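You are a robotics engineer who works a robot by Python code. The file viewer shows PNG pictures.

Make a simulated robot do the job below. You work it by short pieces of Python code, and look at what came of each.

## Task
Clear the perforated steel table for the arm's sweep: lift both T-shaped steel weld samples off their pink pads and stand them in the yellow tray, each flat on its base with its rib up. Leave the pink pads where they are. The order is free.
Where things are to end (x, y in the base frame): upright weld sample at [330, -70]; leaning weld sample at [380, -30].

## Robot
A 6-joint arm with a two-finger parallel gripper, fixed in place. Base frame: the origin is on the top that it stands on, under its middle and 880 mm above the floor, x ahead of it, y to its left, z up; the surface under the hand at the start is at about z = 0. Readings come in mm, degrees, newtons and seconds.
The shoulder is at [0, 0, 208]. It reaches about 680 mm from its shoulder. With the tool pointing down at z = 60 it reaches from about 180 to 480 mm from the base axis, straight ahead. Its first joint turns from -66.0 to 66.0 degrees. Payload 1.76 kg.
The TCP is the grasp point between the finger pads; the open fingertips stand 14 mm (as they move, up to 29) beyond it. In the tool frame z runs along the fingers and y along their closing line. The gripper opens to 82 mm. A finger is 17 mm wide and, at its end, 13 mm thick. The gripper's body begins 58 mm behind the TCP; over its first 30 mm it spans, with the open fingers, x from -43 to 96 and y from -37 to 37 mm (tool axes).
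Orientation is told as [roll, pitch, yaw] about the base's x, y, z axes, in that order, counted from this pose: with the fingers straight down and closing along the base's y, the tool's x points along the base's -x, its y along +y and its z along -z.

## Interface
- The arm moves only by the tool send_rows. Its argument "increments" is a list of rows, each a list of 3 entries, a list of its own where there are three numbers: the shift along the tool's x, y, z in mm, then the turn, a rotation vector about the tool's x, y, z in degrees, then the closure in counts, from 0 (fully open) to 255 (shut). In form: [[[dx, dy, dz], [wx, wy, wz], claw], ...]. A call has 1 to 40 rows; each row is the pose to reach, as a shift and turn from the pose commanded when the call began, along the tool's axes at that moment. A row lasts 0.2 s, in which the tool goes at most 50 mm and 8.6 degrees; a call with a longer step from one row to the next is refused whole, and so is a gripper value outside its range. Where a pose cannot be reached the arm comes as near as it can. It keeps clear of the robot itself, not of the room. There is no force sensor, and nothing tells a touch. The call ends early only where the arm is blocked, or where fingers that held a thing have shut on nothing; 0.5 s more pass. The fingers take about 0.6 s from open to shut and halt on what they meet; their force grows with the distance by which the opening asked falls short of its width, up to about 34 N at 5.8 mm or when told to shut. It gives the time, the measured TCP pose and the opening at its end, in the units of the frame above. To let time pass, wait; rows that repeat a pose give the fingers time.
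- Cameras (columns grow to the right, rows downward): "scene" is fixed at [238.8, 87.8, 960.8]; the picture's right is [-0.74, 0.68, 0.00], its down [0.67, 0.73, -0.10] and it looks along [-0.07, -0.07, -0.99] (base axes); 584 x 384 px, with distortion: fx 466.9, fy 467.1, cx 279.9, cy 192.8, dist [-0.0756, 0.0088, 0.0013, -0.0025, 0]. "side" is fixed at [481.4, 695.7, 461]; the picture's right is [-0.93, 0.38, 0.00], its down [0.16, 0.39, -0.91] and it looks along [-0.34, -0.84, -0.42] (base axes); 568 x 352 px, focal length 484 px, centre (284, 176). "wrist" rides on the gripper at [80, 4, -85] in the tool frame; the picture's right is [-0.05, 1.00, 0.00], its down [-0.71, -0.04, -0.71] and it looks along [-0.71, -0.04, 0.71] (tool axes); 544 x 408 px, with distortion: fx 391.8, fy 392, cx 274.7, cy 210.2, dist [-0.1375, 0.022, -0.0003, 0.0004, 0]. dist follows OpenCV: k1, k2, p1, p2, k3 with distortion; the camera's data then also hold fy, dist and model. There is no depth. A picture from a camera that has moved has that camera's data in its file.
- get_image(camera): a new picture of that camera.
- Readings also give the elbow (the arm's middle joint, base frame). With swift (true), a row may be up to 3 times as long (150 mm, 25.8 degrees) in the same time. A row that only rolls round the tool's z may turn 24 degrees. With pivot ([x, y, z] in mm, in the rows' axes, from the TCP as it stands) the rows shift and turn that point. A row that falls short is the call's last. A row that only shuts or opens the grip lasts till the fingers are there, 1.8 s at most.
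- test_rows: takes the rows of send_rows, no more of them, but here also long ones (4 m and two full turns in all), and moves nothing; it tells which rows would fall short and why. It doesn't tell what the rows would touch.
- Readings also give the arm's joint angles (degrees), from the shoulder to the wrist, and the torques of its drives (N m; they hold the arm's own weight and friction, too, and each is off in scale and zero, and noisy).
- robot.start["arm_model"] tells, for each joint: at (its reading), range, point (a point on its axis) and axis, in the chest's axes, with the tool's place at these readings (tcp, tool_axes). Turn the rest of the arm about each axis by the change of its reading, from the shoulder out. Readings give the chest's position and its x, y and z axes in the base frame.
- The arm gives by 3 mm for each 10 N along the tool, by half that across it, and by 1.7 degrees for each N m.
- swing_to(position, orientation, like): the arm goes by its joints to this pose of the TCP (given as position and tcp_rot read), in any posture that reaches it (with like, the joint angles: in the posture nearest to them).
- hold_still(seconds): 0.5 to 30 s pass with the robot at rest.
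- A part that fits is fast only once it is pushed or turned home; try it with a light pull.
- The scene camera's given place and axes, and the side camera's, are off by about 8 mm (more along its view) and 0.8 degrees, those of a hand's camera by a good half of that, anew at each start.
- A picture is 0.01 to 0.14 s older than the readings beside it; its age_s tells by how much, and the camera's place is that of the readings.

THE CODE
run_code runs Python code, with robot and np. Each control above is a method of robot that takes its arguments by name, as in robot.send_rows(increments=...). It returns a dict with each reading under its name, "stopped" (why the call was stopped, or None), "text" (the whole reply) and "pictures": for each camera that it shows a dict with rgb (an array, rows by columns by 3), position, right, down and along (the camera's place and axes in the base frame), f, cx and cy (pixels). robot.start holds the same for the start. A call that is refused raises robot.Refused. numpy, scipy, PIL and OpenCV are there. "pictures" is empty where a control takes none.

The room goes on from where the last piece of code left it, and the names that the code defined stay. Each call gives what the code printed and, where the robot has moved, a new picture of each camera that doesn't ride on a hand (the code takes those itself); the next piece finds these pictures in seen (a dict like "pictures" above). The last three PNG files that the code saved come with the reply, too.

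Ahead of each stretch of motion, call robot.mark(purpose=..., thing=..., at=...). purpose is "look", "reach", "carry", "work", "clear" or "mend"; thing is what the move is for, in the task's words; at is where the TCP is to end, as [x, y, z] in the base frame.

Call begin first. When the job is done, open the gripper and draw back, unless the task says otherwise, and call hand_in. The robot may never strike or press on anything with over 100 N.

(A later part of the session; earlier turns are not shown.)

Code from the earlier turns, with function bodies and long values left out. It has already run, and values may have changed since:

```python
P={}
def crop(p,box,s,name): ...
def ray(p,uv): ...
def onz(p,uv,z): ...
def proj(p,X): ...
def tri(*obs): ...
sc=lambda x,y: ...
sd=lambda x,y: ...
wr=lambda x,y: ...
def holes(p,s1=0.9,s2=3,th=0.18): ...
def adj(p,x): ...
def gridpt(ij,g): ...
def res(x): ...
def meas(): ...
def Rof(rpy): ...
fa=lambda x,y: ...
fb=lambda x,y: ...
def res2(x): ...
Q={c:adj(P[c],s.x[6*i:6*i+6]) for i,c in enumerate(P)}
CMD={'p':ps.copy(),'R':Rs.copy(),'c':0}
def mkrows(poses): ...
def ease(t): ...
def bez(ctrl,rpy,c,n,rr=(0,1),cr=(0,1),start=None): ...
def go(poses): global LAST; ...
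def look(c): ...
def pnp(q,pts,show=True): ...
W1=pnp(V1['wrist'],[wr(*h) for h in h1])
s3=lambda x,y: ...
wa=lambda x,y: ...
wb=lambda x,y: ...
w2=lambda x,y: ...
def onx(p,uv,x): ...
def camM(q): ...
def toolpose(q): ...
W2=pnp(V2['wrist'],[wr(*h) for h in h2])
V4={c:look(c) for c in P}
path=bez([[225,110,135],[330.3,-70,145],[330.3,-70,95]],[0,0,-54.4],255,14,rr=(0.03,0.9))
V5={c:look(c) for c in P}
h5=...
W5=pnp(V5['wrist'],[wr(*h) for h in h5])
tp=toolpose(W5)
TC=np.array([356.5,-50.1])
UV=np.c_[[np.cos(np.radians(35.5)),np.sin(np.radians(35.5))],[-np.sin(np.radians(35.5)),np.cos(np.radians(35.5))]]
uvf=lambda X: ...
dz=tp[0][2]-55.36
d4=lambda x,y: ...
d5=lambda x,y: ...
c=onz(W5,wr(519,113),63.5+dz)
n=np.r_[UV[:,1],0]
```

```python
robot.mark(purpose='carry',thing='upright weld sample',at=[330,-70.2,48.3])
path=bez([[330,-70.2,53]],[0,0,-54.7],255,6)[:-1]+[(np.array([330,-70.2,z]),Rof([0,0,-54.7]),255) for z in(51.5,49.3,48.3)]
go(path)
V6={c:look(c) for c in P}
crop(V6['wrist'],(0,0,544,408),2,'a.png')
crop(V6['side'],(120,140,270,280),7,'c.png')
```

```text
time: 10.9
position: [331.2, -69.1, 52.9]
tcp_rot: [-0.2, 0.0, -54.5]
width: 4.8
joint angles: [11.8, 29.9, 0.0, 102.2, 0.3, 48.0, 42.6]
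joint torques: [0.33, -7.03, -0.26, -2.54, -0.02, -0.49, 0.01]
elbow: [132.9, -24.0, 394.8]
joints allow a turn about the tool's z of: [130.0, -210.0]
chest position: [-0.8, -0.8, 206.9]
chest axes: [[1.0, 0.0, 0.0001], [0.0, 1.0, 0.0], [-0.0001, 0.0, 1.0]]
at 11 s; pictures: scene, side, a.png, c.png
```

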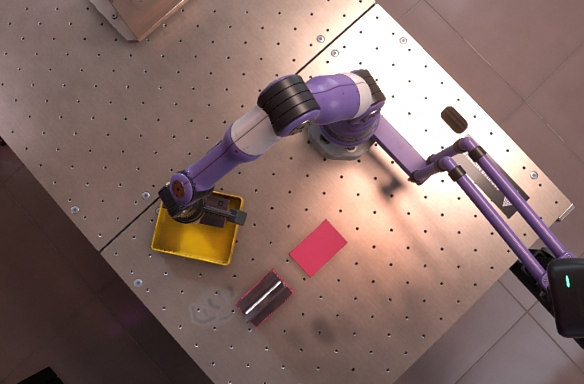

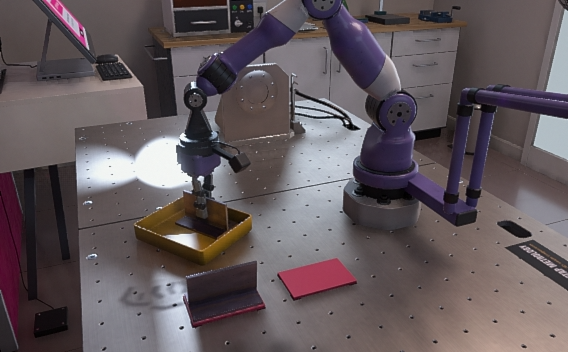

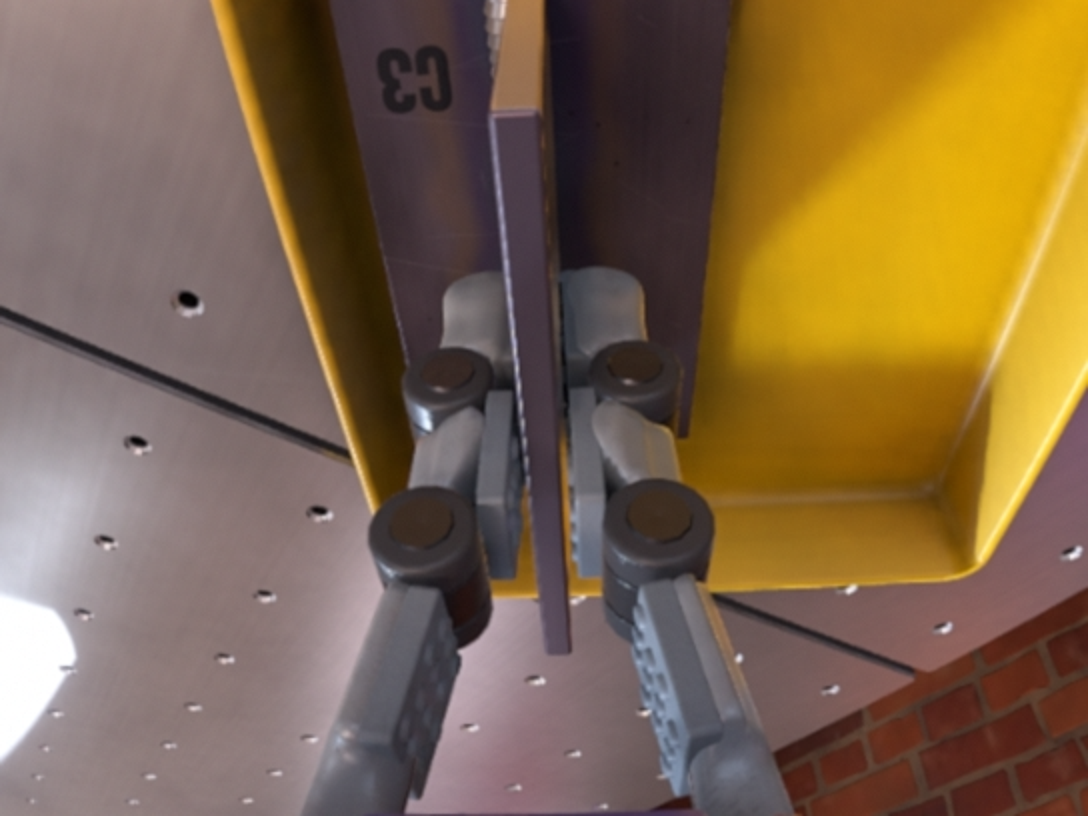

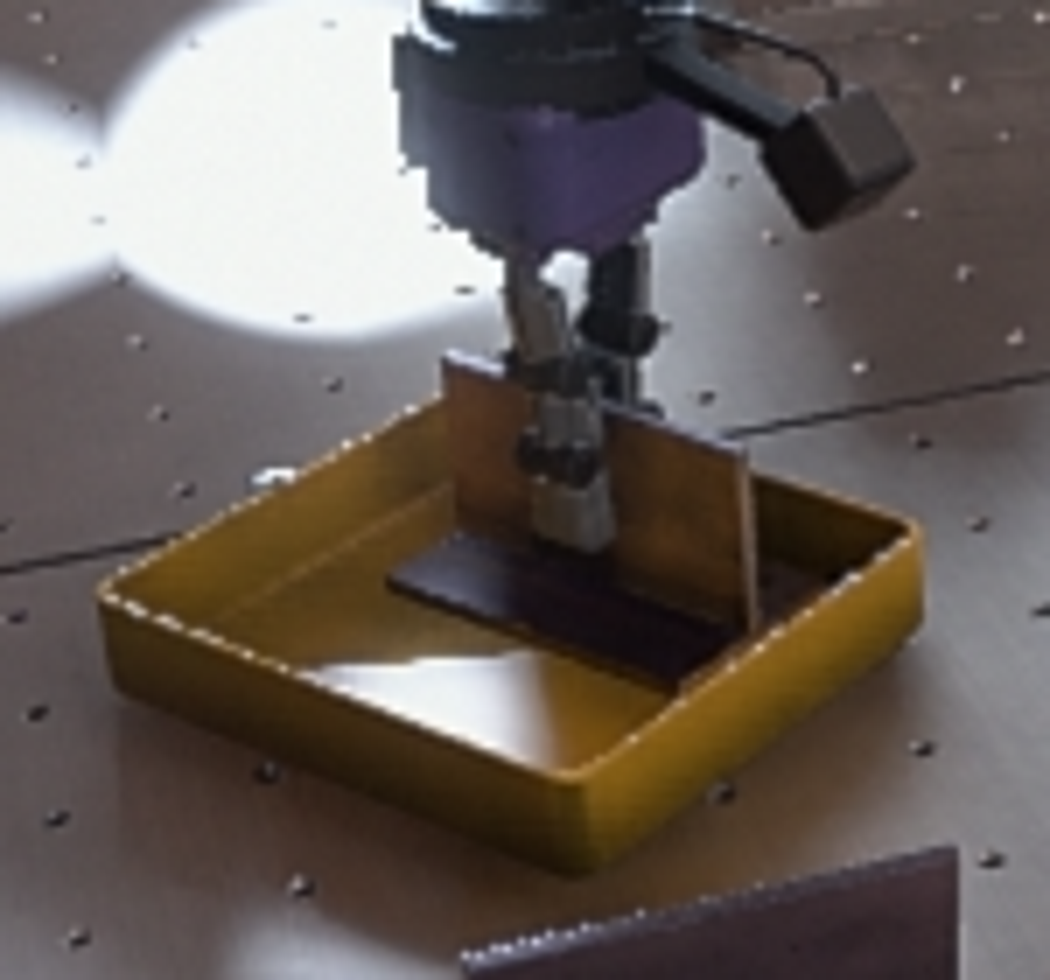

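```python
h6=[(187,302),(137,445),(319,513),(106,543),(265,596),(84,614),(225,658),(194,707),(169,745),(310,738),(535,680),(470,727),(573,753),(943,628),(830,690),(1071,552),(276,773)]
W6=pnp(V6['wrist'],[wr(*h) for h in h6]);tp=toolpose(W6);print(tp,uvf(tp[0]))
dz=tp[0][2]-55.36
print('rim L outer',[uvf(onz(W6,wr(*u),28.5)) for u in[(211,2),(370,505)]])
print('rim R outer',[uvf(onz(W6,wr(*u),28.5)) for u in[(1086,392),(990,555)]])
print('base',[uvf(onz(W6,wr(*u),11+dz)) for u in[(330,2),(405,350),(730,2),(688,436)]])
print('floor corner',tri((W6,wr(934,489)),(W5,wr(888,381)),(W1,wr(104,639)),(W2,wr(70,742)),(Q['wrist'],wr(347,284))))
s5=lambda x,y:(280+x/12-.5,210+y/12-.5)
for a,b in[((108,525),(195,722)),((368,815),(308,895)),((812,388),(747,777))]: print('pad',tri((V5['scene'],s5(*a)),(V4['side'],d4(*b))))
crop(V6['side'],(165,195,245,255),14,'c.png')
im=(255*(V6['wrist']['rgb']/255.)**0.5).astype(np.uint8)
crop({'rgb':im},(90,0,400,310),3,'a.png')
crop(V6['scene'],(140,170,260,280),9,'b.png')
```

```text
pnp [ 1.48  0.22  0.33 -0.05  0.05 -0.12] rms px 0.6873103436625402 mean off [-1.22  0.91]
(array([331.37, -68.48,  52.42]), array([ -0.23,   0.05, -54.77])) [-31.1  -0.4]
rim L outer [array([-69.9,  54.5]), array([-69.8, -43.6])]
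rim R outer [array([ 69.7, -18.8]), array([ 69. , -70.7])]
base [array([-60.6,  47.5]), array([-60.8, -19.7]), array([-1.5, 44.3]), array([ -1.8, -47.9])]
floor corner (array([453.7, -74.5,   3.6]), [0.4, 0.5, 1.1, 0.8, 0.1])
pad (array([263.4, 119. ,   4.8]), [0.3, 0.3])
pad (array([263.9, 184.4,   6.2]), [0.1, 0.1])
pad (array([159.8, 183.2,   5.2]), [0.2, 0.2])
at 11 s; pictures: c.png, a.png, b.png
```

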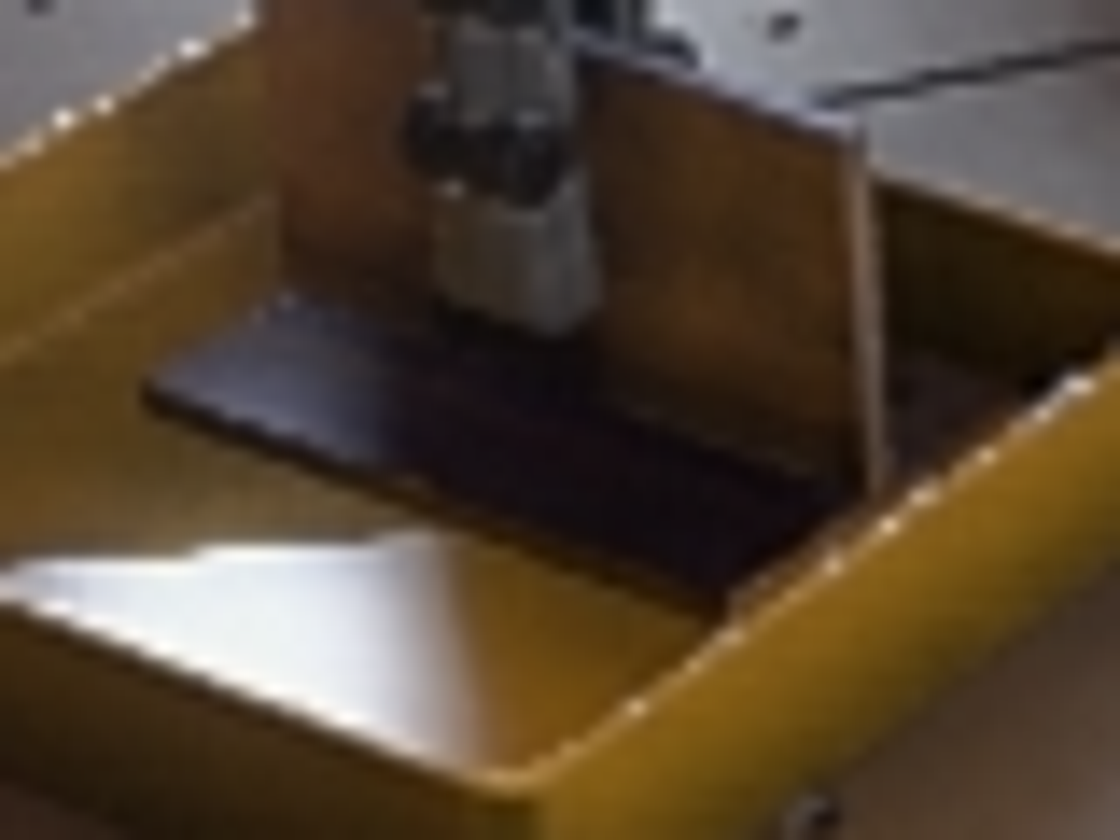

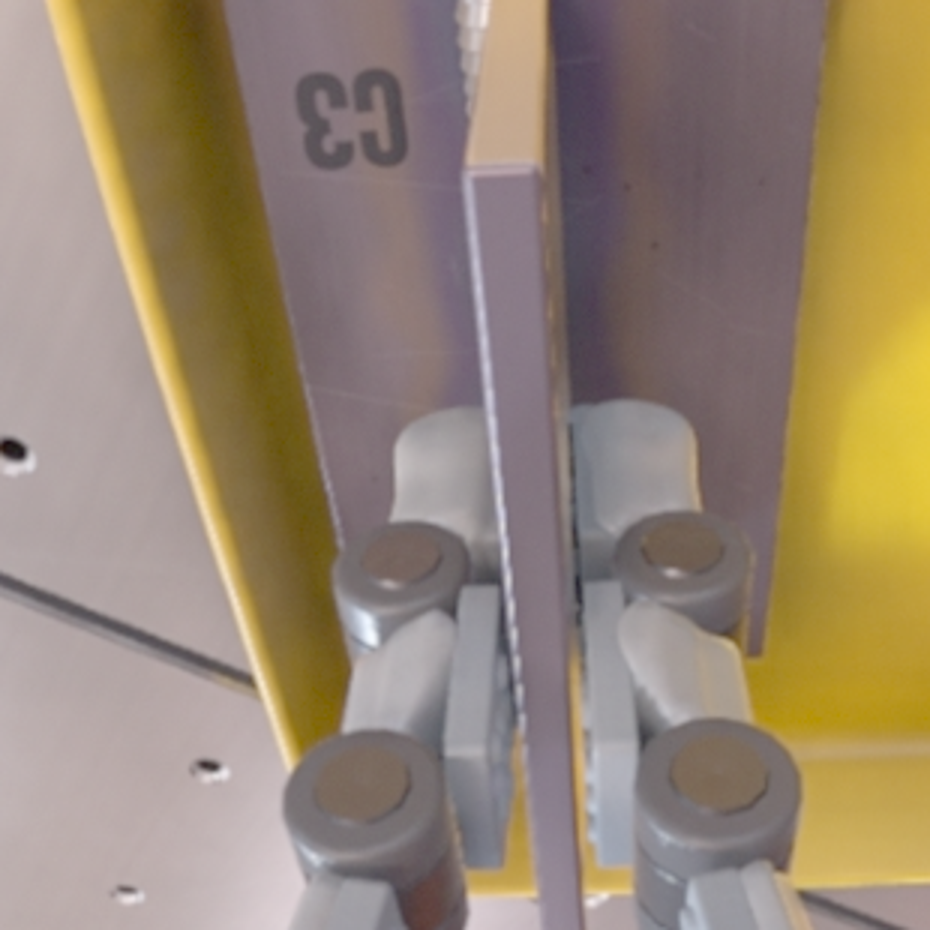

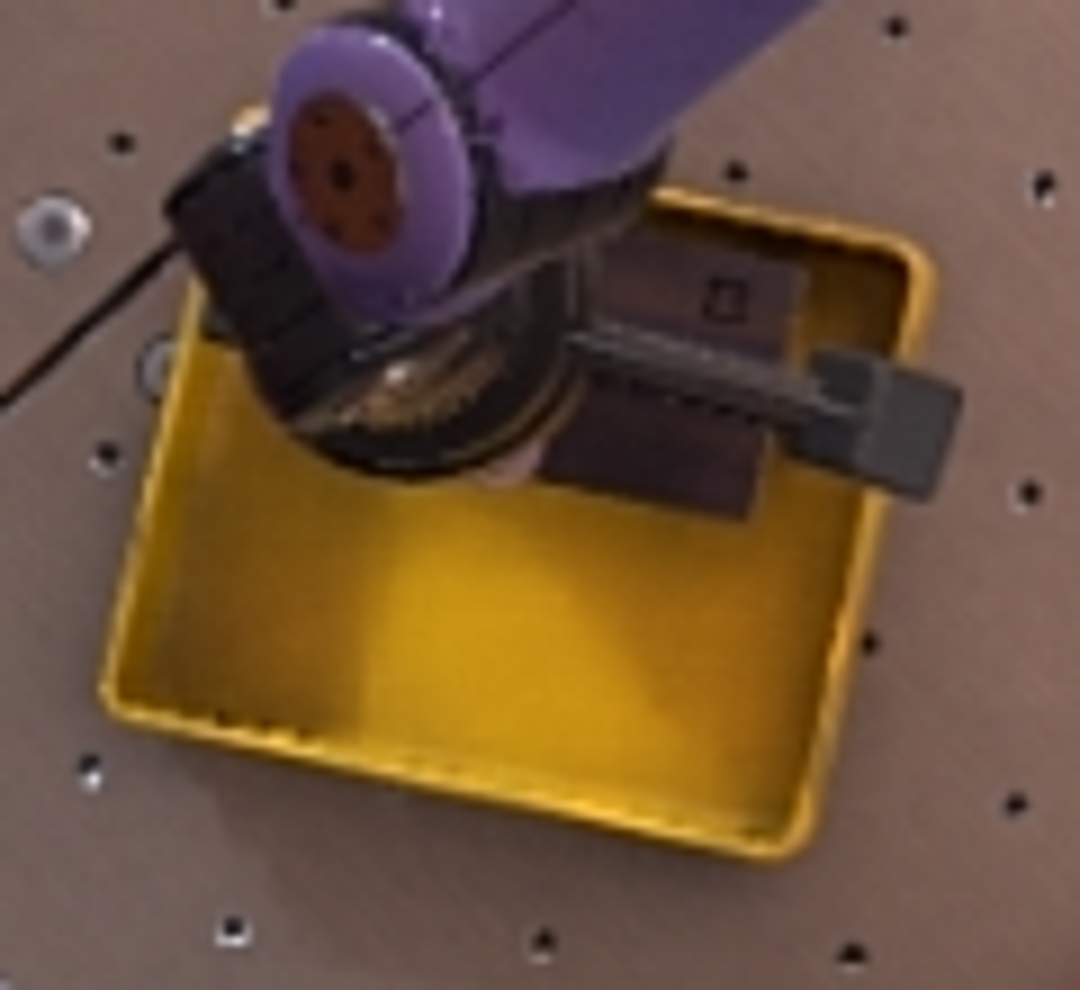

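```python
robot.mark(purpose='clear',thing='upright weld sample',at=[330.5,-69.7,100])
RA=Rof([0,0,-54.7])
rel=[(np.array([330.5,-69.7,51.5]),RA,255),(np.array([330.5,-69.7,51.5]),RA,160)]
up=[(np.array([330.5,-69.7,z]),RA,160) for z in(57,72,90,100)]
go(rel+up)
robot.mark(purpose='reach',thing='leaning weld sample',at=[359,155.5,55])
path=bez([[333,-50,135],[359,166,150],[359,161.7,106]],[-7,0,0],140,12,rr=(0.03,0.92))
print(robot.test_rows(increments=mkrows(path))['text'])
go(path)
V7={c:look(c) for c in P}
crop(V7['wrist'],(0,0,544,408),2,'a.png')
crop(V7['scene'],(140,170,260,280),9,'b.png')
```

```text
time: 12.9
position: [331.2, -69.3, 99.8]
tcp_rot: [-0.1, 0.0, -54.5]
width: 30.8
joint angles: [11.8, 23.5, 0.0, 99.4, 0.3, 57.1, 42.6]
joint torques: [-0.02, -8.98, -0.22, -3.92, 0.04, 0.02, 0.0]
elbow: [110.4, -23.2, 408.2]
joints allow a turn about the tool's z of: [130.0, -210.0]
chest position: [-0.8, -0.8, 206.9]
chest axes: [[1.0, 0.0, 0.0], [0.0, 1.0, 0.0], [0.0, 0.0, 1.0]]
every row is in reach
time: 15.7
position: [358.8, 162.5, 106.1]
tcp_rot: [-6.9, 0.1, -0.1]
width: 36.8
joint angles: [-29.6, 39.5, 0.0, 72.8, 18.0, 70.3, 12.9]
joint torques: [0.32, -10.77, -0.34, -3.78, 0.09, -0.06, 0.03]
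elbow: [144.5, 82.6, 369.6]
joints allow a turn about the tool's z of: [160.0, -180.0]
chest position: [-0.8, -0.8, 206.9]
chest axes: [[1.0, 0.0, 0.0], [0.0, 1.0, 0.0], [0.0, 0.0, 1.0]]
at 16 s; pictures: scene, side, a.png, b.png
```

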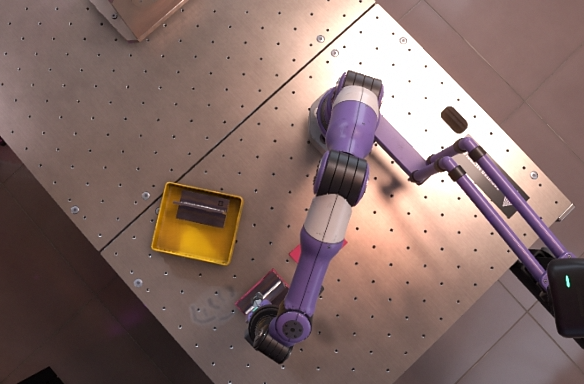

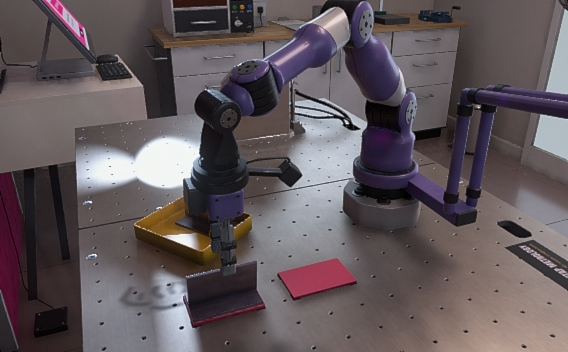

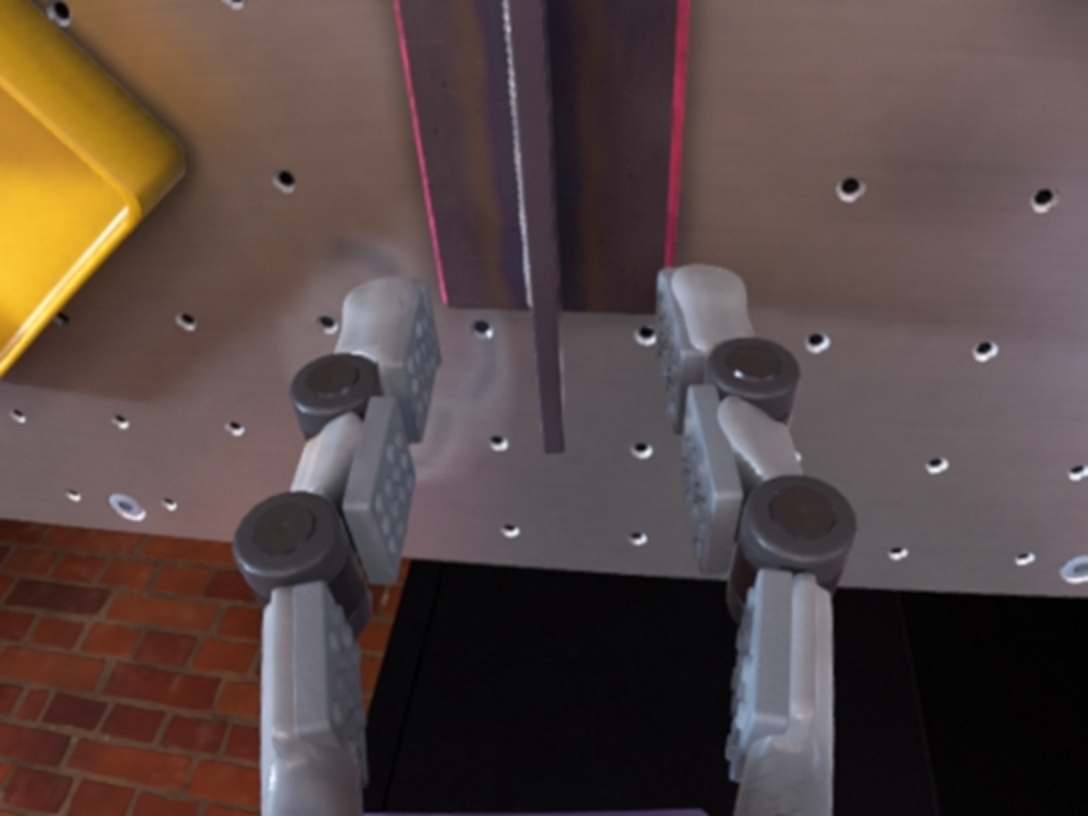

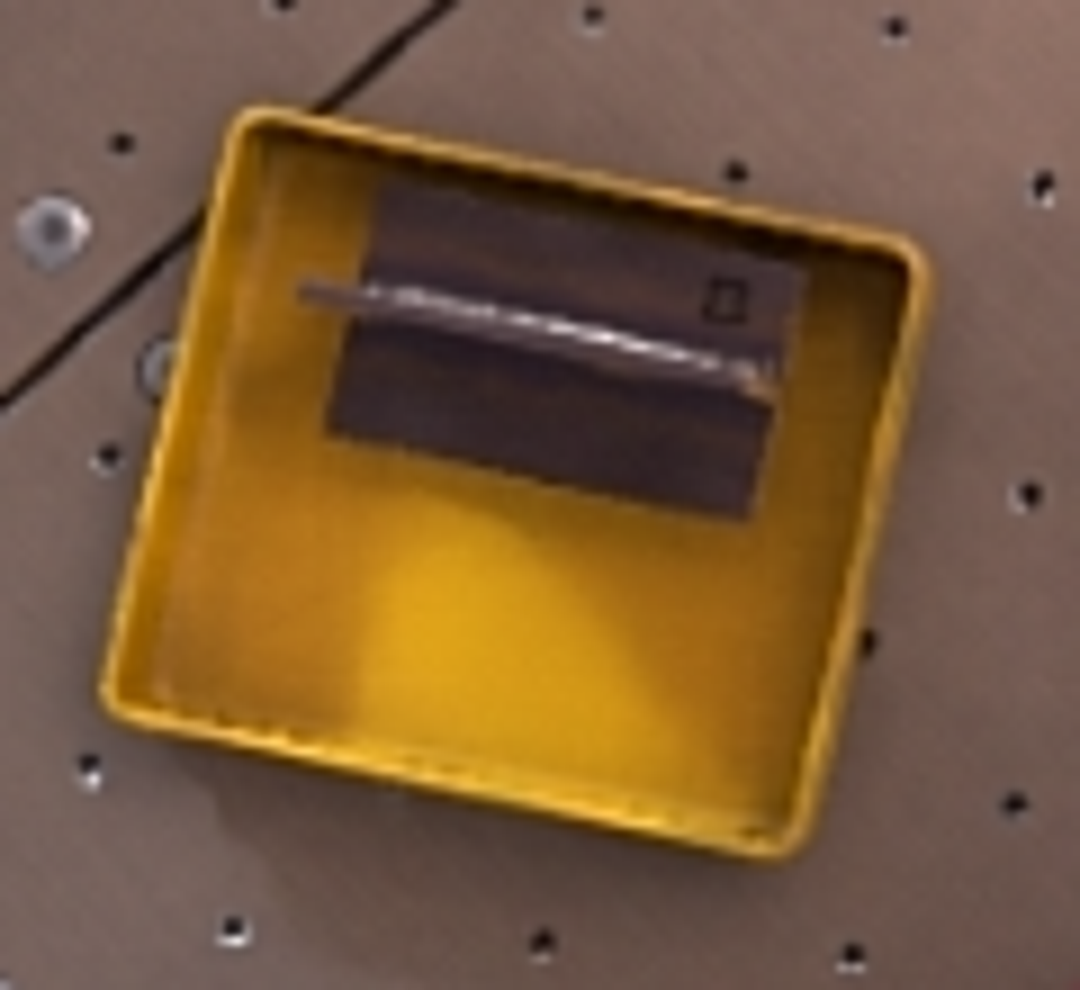

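```python
h7=[(59,13),(285,180),(851,188),(1044,200),(186,321),(328,324),(482,329),(646,335),(818,342),(985,350),(18,416),(121,422),(235,428),(498,442),(642,450),(937,465),(74,495),(170,504),(510,531),(638,538),(897,553),(1024,558)]
W7=pnp(V7['wrist'],[wr(*h) for h in h7]);tp=toolpose(W7);print(tp)
Rt=Rof(tp[1])
for u in[(529,3),(554,453)]:
    X=onz(W7,wr(*u),63.5);print('rib',X,Rt.T@(X-tp[0]))
for u in[(399,3),(448,306),(678,3),(664,260)]:
    X=onz(W7,wr(*u),11);print('base',X,Rt.T@(X-tp[0]))
print('A in tray',[uvf(onz(V7['scene'],s3(*u),8)) for u in[(375,182),(805,268),(752,523),(326,433)]])
```

```text
pnp [-0.08  3.65  0.43 -0.17 -0.01 -0.08] rms px 0.2596533857811095 mean off [-0.44 -2.45]
(array([358.39, 163.64, 106.98]), array([-7.17,  0.24, -0.23]))
rib [312.53 158.24  63.5 ] [45.65 -0.09 44.03]
rib [409.01 157.43  63.5 ] [-50.83  -0.55  43.68]
base [326.4  121.49  11.  ] [ 31.41 -29.95 100.64]
base [407.82 121.42  11.  ] [-50.01 -29.74 100.27]
base [327.51 180.93  11.  ] [30.54 29.03 93.22]
base [390.92 180.61  11.  ] [-32.87  28.92  92.97]
A in tray [array([-59.3, -50.4]), array([-60.2,  50.3]), array([-1.2, 51. ]), array([ -1.1, -48.5])]
at 16 s; pictures: none, as the robot has not moved
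```

```python
robot.mark(purpose='reach',thing='leaning weld sample',at=[359.5,155.4,55.3])
path=bez([[359.5,155.4,55.3]],[-7,0,-0.1],175,6,cr=(0.1,1))
go(path+[path[-1],(path[-1][0],path[-1][1],255)])
V8={c:look(c) for c in P}
crop(V8['wrist'],(0,0,544,408),2,'a.png')
crop(V8['side'],(160,200,300,340),7,'c.png')
```

```text
time: 17.8
position: [360.4, 156.4, 56.2]
tcp_rot: [-6.9, 0.1, 0.0]
width: 5.0
joint angles: [-28.1, 43.8, 0.0, 77.6, 12.8, 61.4, 17.0]
joint torques: [-0.15, -10.2, -0.26, -3.85, 0.23, 0.09, -0.04]
elbow: [157.8, 87.3, 357.2]
joints allow a turn about the tool's z of: [150.0, -190.0]
chest position: [-0.8, -0.8, 206.9]
chest axes: [[1.0, 0.0, 0.0], [0.0, 1.0, 0.0], [0.0, 0.0, 1.0]]
at 18 s; pictures: scene, side, a.png, c.png
```

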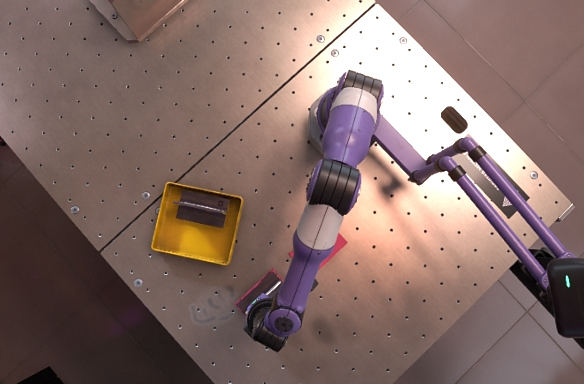

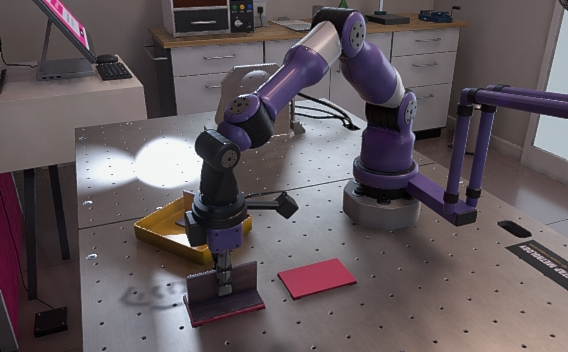

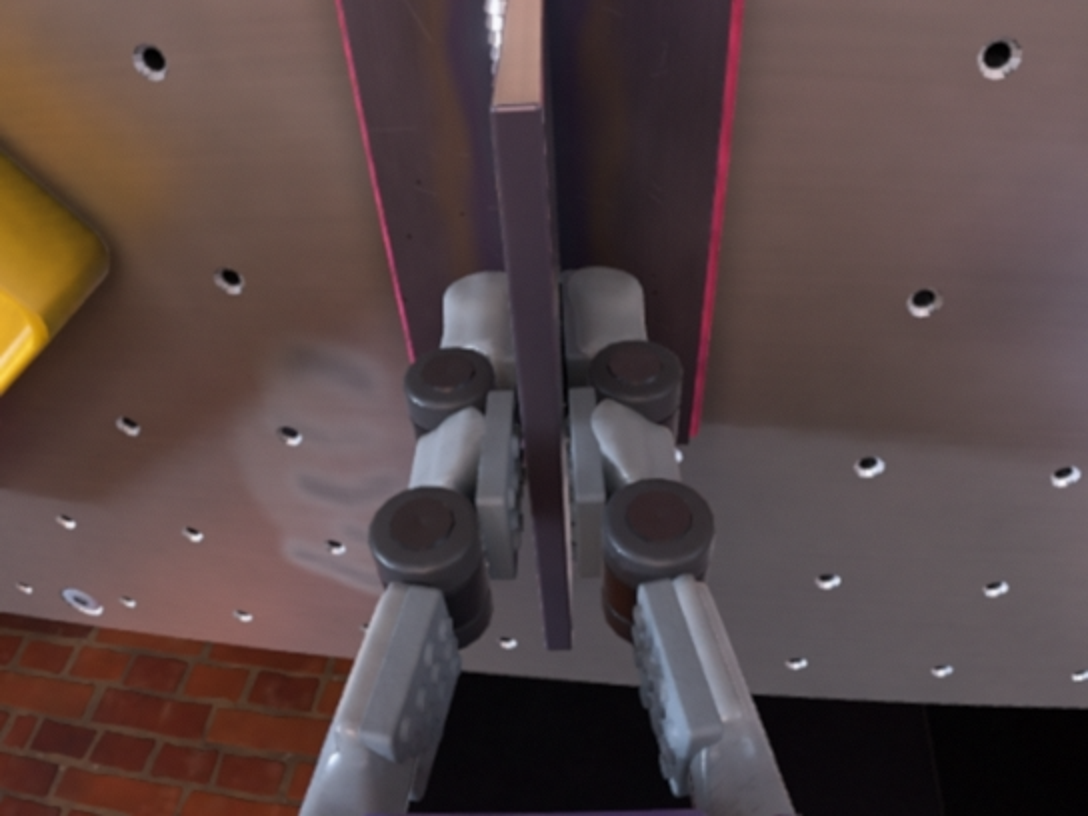

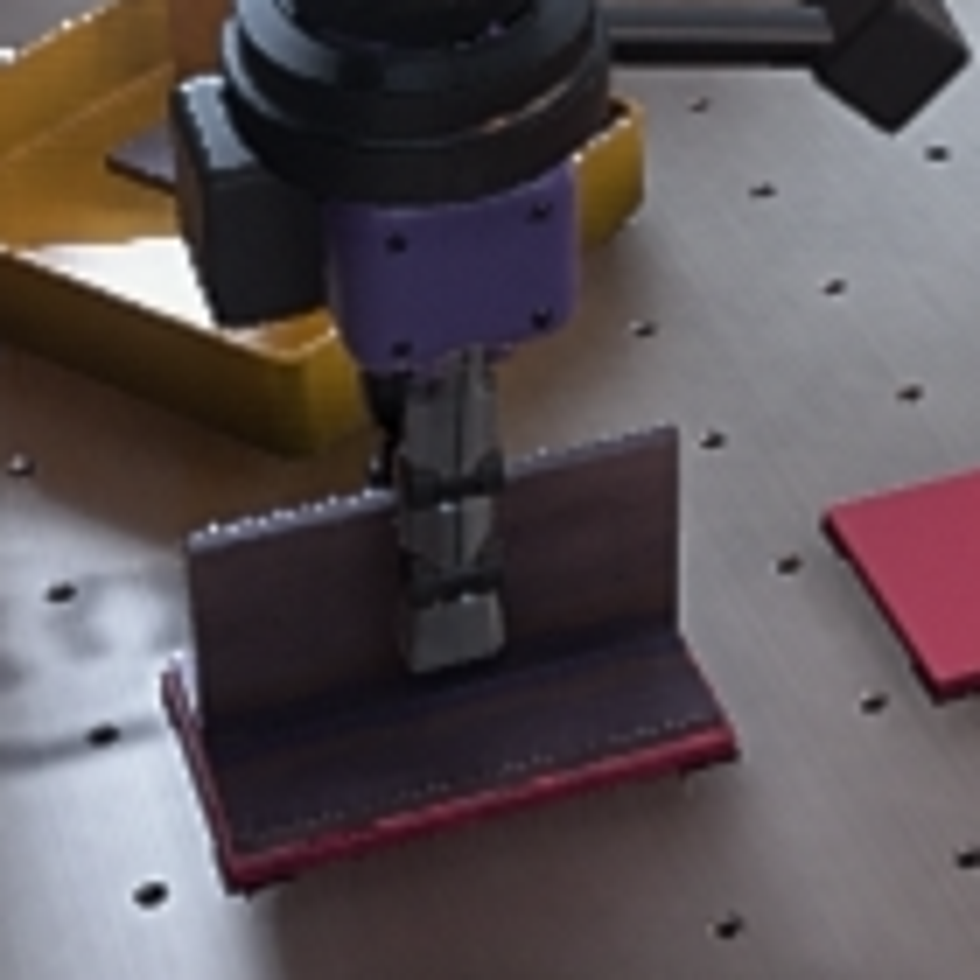

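```python
h8=[(150,61),(1000,58),(229,280),(925,302),(128,425),(290,435),(869,466),(1066,475),(66,521),(193,534),(336,547),(828,581),(995,589),(243,615),(507,642),(796,663),(942,670),(128,601)]
W8=pnp(V8['wrist'],[wr(*h) for h in h8]);tp8=toolpose(W8);print(tp8)
print([onz(W8,wr(*u),11) for u in[(341,3),(413,350),(732,3),(690,441)]])
robot.mark(purpose='carry',thing='leaning weld sample',at=[386.3,-28.2,53])
xy=TC+UV@[37,0.5];print(xy)
path=bez([[359.5,155.4,110],[359.5,155.4,135],[xy[0],xy[1],160],[xy[0],xy[1],94]],[-7,0,-54.6],255,17,rr=(0.15,0.9))
print([p[0].round().tolist() for p in path])
print(robot.test_rows(increments=mkrows(path))['text'])
go(path)
V9={c:look(c) for c in P}
crop(V9['wrist'],(0,0,544,408),2,'a.png')
crop(V9['side'],(120,140,270,280),7,'c.png')
```

```text
pnp [ 1.55  2.09  0.6  -0.2   0.07 -0.18] rms px 0.24070158434264552 mean off [-1.93 -0.64]
(array([360.16, 156.95,  56.68]), array([-7.19,  0.22, -0.16]))
[array([313.89, 121.77,  11.  ]), array([383.76, 121.85,  11.  ]), array([314.95, 181.02,  11.  ]), array([406.87, 181.16,  11.  ])]
[386.33 -28.21]
[[360.0, 155.0, 58.0], [360.0, 155.0, 65.0], [360.0, 155.0, 76.0], [360.0, 152.0, 90.0], [361.0, 143.0, 104.0], [364.0, 128.0, 116.0], [366.0, 109.0, 124.0], [369.0, 88.0, 130.0], [372.0, 66.0, 133.0], [376.0, 45.0, 133.0], [379.0, 24.0, 132.0], [381.0, 6.0, 128.0], [384.0, -10.0, 122.0], [385.0, -21.0, 113.0], [386.0, -27.0, 103.0], [386.0, -28.0, 96.0], [386.0, -28.0, 94.0]]
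every row is in reach
time: 21.6
position: [385.8, -28.7, 95.4]
tcp_rot: [-7.1, 0.3, -54.6]
width: 5.0
joint angles: [0.5, 40.9, 0.0, 73.2, 12.7, 71.4, 42.4]
joint torques: [-0.11, -12.77, -0.27, -4.39, 0.09, 0.08, 0.04]
elbow: [168.8, -3.1, 366.2]
joints allow a turn about the tool's z of: [130.0, -210.0]
chest position: [-0.8, -0.8, 206.9]
chest axes: [[1.0, 0.0, 0.0], [0.0, 1.0, 0.0], [0.0, 0.0, 1.0]]
at 22 s; pictures: scene, side, a.png, c.png
```

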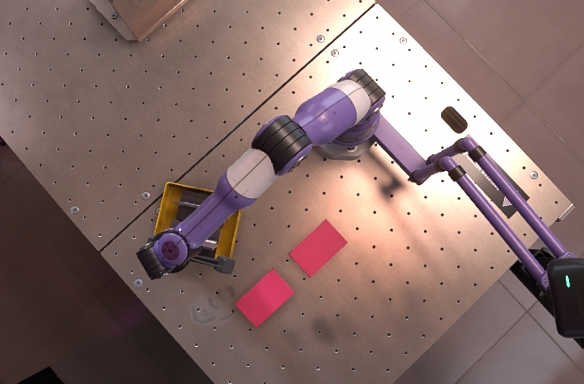

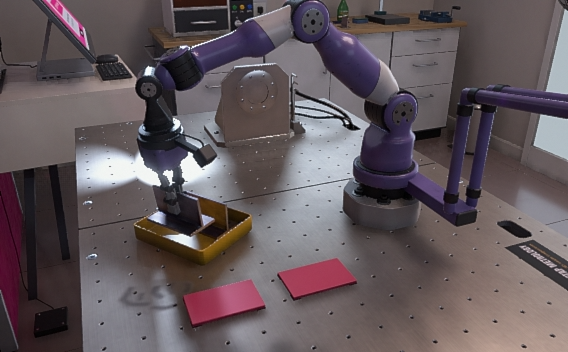

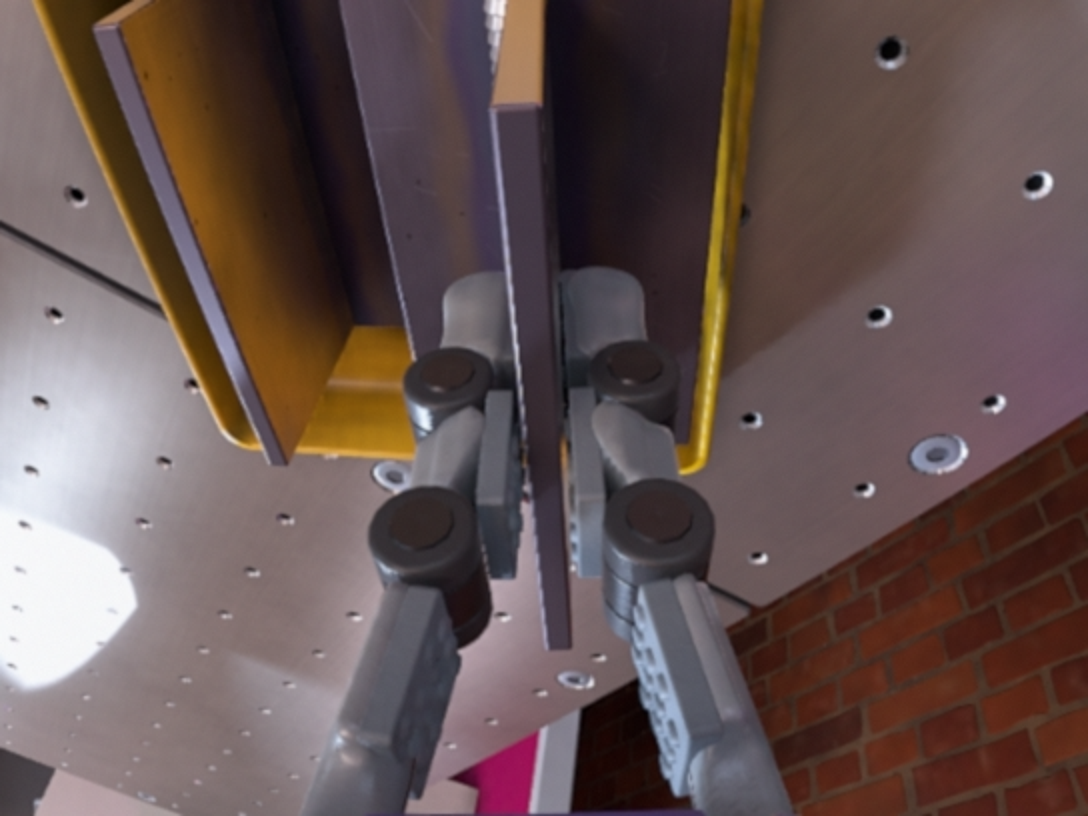

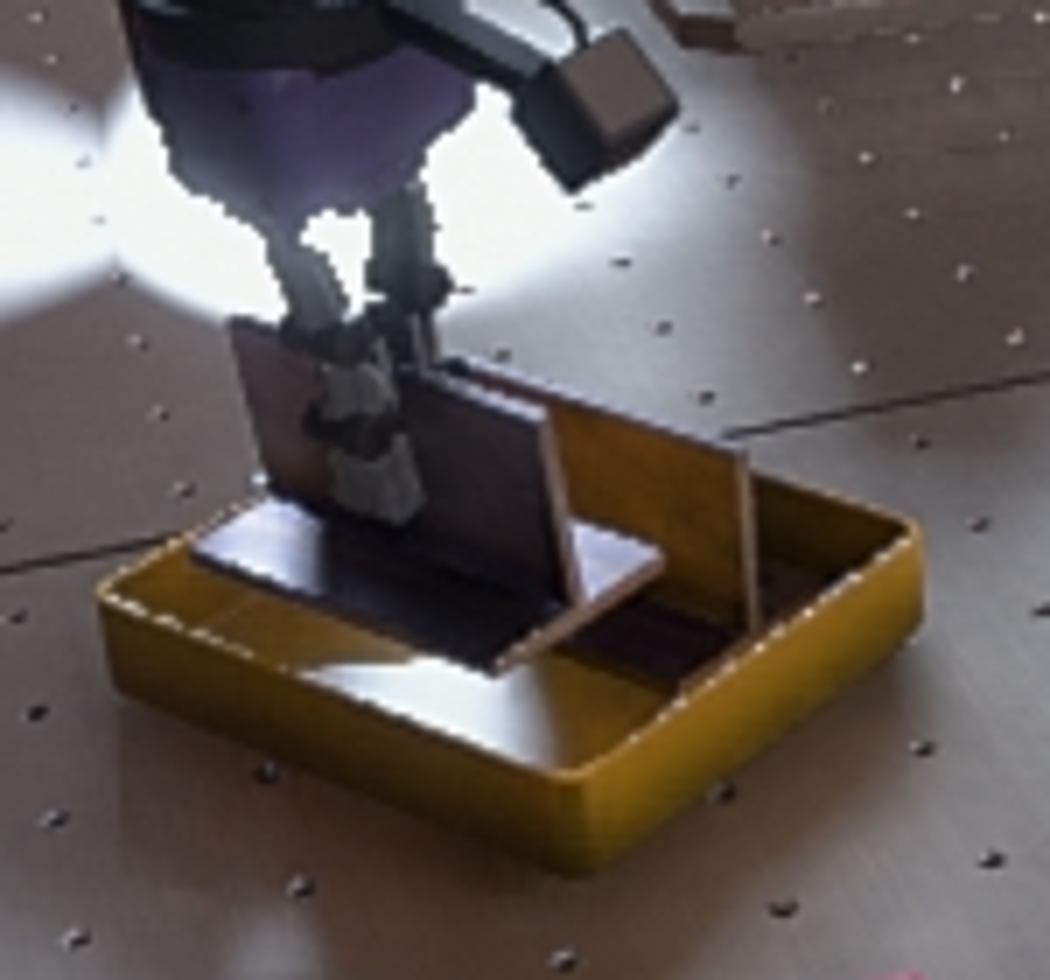

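```python
h9=[(891,52),(1037,184),(878,316),(993,403),(750,419),(863,489),(757,557),(76,196),(54,315),(40,402),(164,462),(286,519),(144,523),(252,572),(354,616),(226,615),(503,616),(599,657)]
W9=pnp(V9['wrist'],[wr(*h) for h in h9]);tp=toolpose(W9);print(tp,uvf(tp[0]))
dz=tp[0][2]-tp8[0][2]
print('rim L outer',[uvf(onz(W9,wr(*u),28.5)) for u in[(33,2),(218,425)]])
print('rim R outer',[uvf(onz(W9,wr(*u),28.5)) for u in[(764,2),(709,450)]])
print('B base',[uvf(onz(W9,wr(*u),11+dz)) for u in[(341,3),(413,350),(732,3),(690,441)]])
print('A rib',[uvf(onz(W9,wr(*u),60.5)) for u in[(106,28),(278,464)]])
```

```text
pnp [ 1.47 -0.75  0.25  0.23 -0.03 -0.05] rms px 0.4476597312938127 mean off [-1.35 -0.87]
(array([386.46, -27.9 ,  95.5 ]), array([ -6.95,   0.5 , -54.8 ])) [37.3  0.7]
rim L outer [array([-70.8,  47.3]), array([-70.4, -70.5])]
rim R outer [array([69. , 40.3]), array([ 68.6, -70.6])]
B base [array([ 2.4, 47.2]), array([  2.4, -22.4]), array([61.7, 46. ]), array([ 61.5, -45.7])]
A rib [array([-32.4,  49.4]), array([-32.4, -49. ])]
at 22 s; pictures: none, as the robot has not moved
```

```python
xy=TC+UV@[36.3,0.8]
robot.mark(purpose='carry',thing='leaning weld sample',at=[round(xy[0],1),round(xy[1],1),52])
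rp=[-7.1,-0.2,-54.6];RB=Rof(rp)
path=bez([[xy[0],xy[1],56]],rp,255,6)[:-1]+[(np.array([xy[0],xy[1],z]),RB,255) for z in(55,53,52)]
go(path)
V10={c:look(c) for c in P}
crop(V10['wrist'],(0,0,544,408),2,'a.png')
crop(V10['side'],(120,140,270,280),7,'c.png')
```

```text
time: 23.3
position: [385.2, -28.7, 53.4]
tcp_rot: [-7.0, -0.1, -54.7]
width: 5.0
joint angles: [0.8, 44.7, 0.0, 76.5, 9.7, 64.1, 45.5]
joint torques: [-0.04, -10.42, -0.28, -3.71, 0.02, -0.04, 0.07]
elbow: [183.0, -2.5, 355.7]
joints allow a turn about the tool's z of: [120.0, -210.0]
chest position: [-0.8, -0.8, 206.9]
chest axes: [[1.0, 0.0, 0.0], [0.0, 1.0, 0.0], [0.0, 0.0, 1.0]]
at 23 s; pictures: scene, side, a.png, c.png
```

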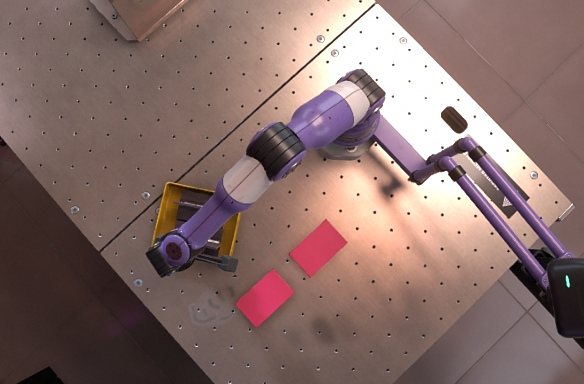

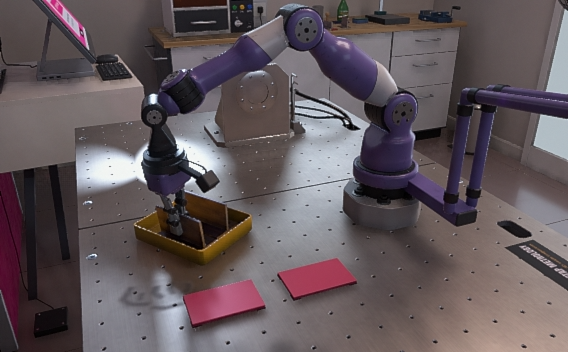

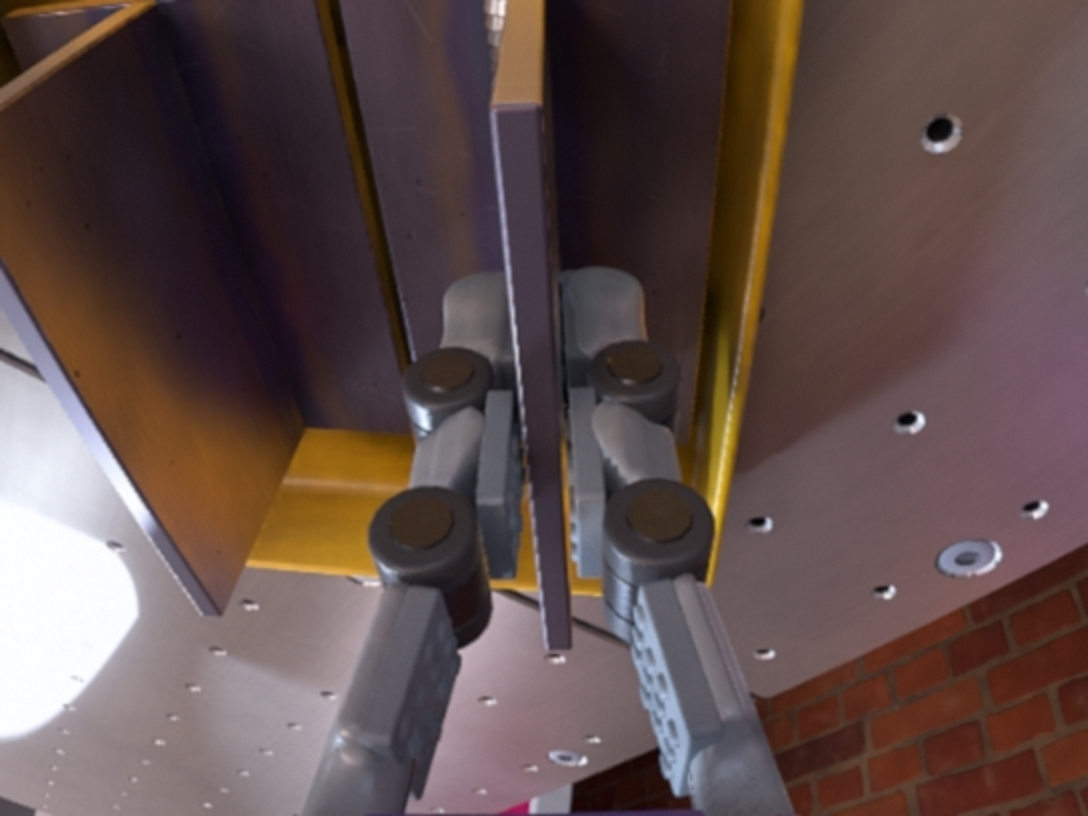

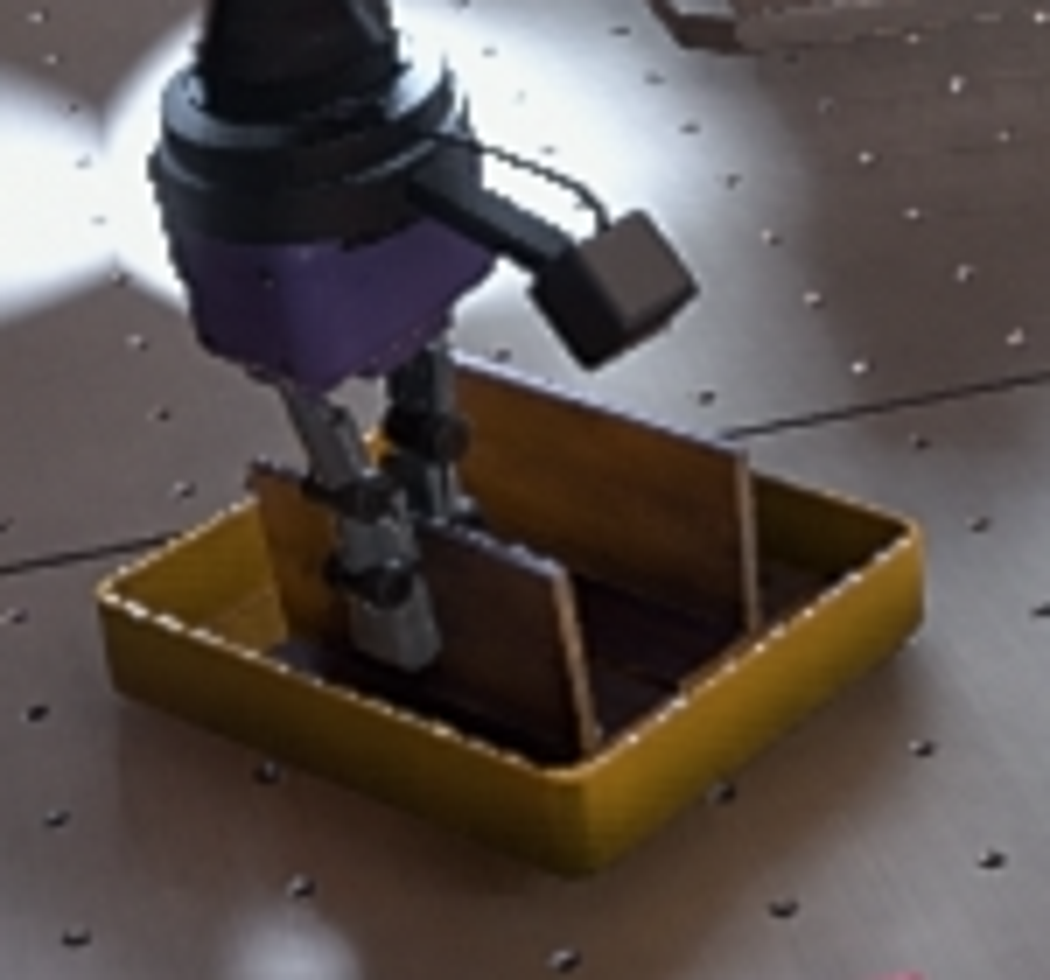

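```python
p0=CMD['p'].copy();pe=p0-RB[:,2]*130
robot.mark(purpose='clear',thing='leaning weld sample',at=pe.round(1).tolist())
path=[(p0,RB,175)]+bez([pe],rp,0,9,cr=(0.42,1),start=(p0,RB,175))
print(robot.test_rows(increments=mkrows(path))['text'])
go(path)
V11={c:look(c) for c in P}
crop(V11['wrist'],(0,0,544,408),2,'a.png')
crop(V11['scene'],(140,170,260,280),9,'b.png')
crop(V11['side'],(120,140,270,280),7,'c.png')
```

```text
would fall short: row 8, 9, 10 (row 8: the arm can't take that pose from this posture; short by 15.0 mm and 0.0 degrees; another posture of the arm reaches the last pose)
time: 25.7
position: [394.8, -22.1, 152.9]
tcp_rot: [-6.6, 0.0, -54.9]
width: 70.1
joint angles: [-3.4, 42.1, 0.0, 57.9, 38.4, 84.2, 20.2]
joint torques: [-0.16, -10.42, -0.31, -3.66, 0.17, -0.06, -0.04]
elbow: [173.9, 10.4, 364.6]
out of reach, approached as far as the arm can: row 8 (row 8: the arm can't take that pose from this posture; short by 14.0 mm and 0.0 degrees)
joints allow a turn about the tool's z of: [170.0, -200.0]
chest position: [-0.8, -0.8, 206.9]
chest axes: [[1.0, 0.0, 0.0], [0.0, 1.0, 0.0], [0.0, 0.0, 1.0]]
at 26 s; pictures: scene, side, a.png, b.png, c.png
```

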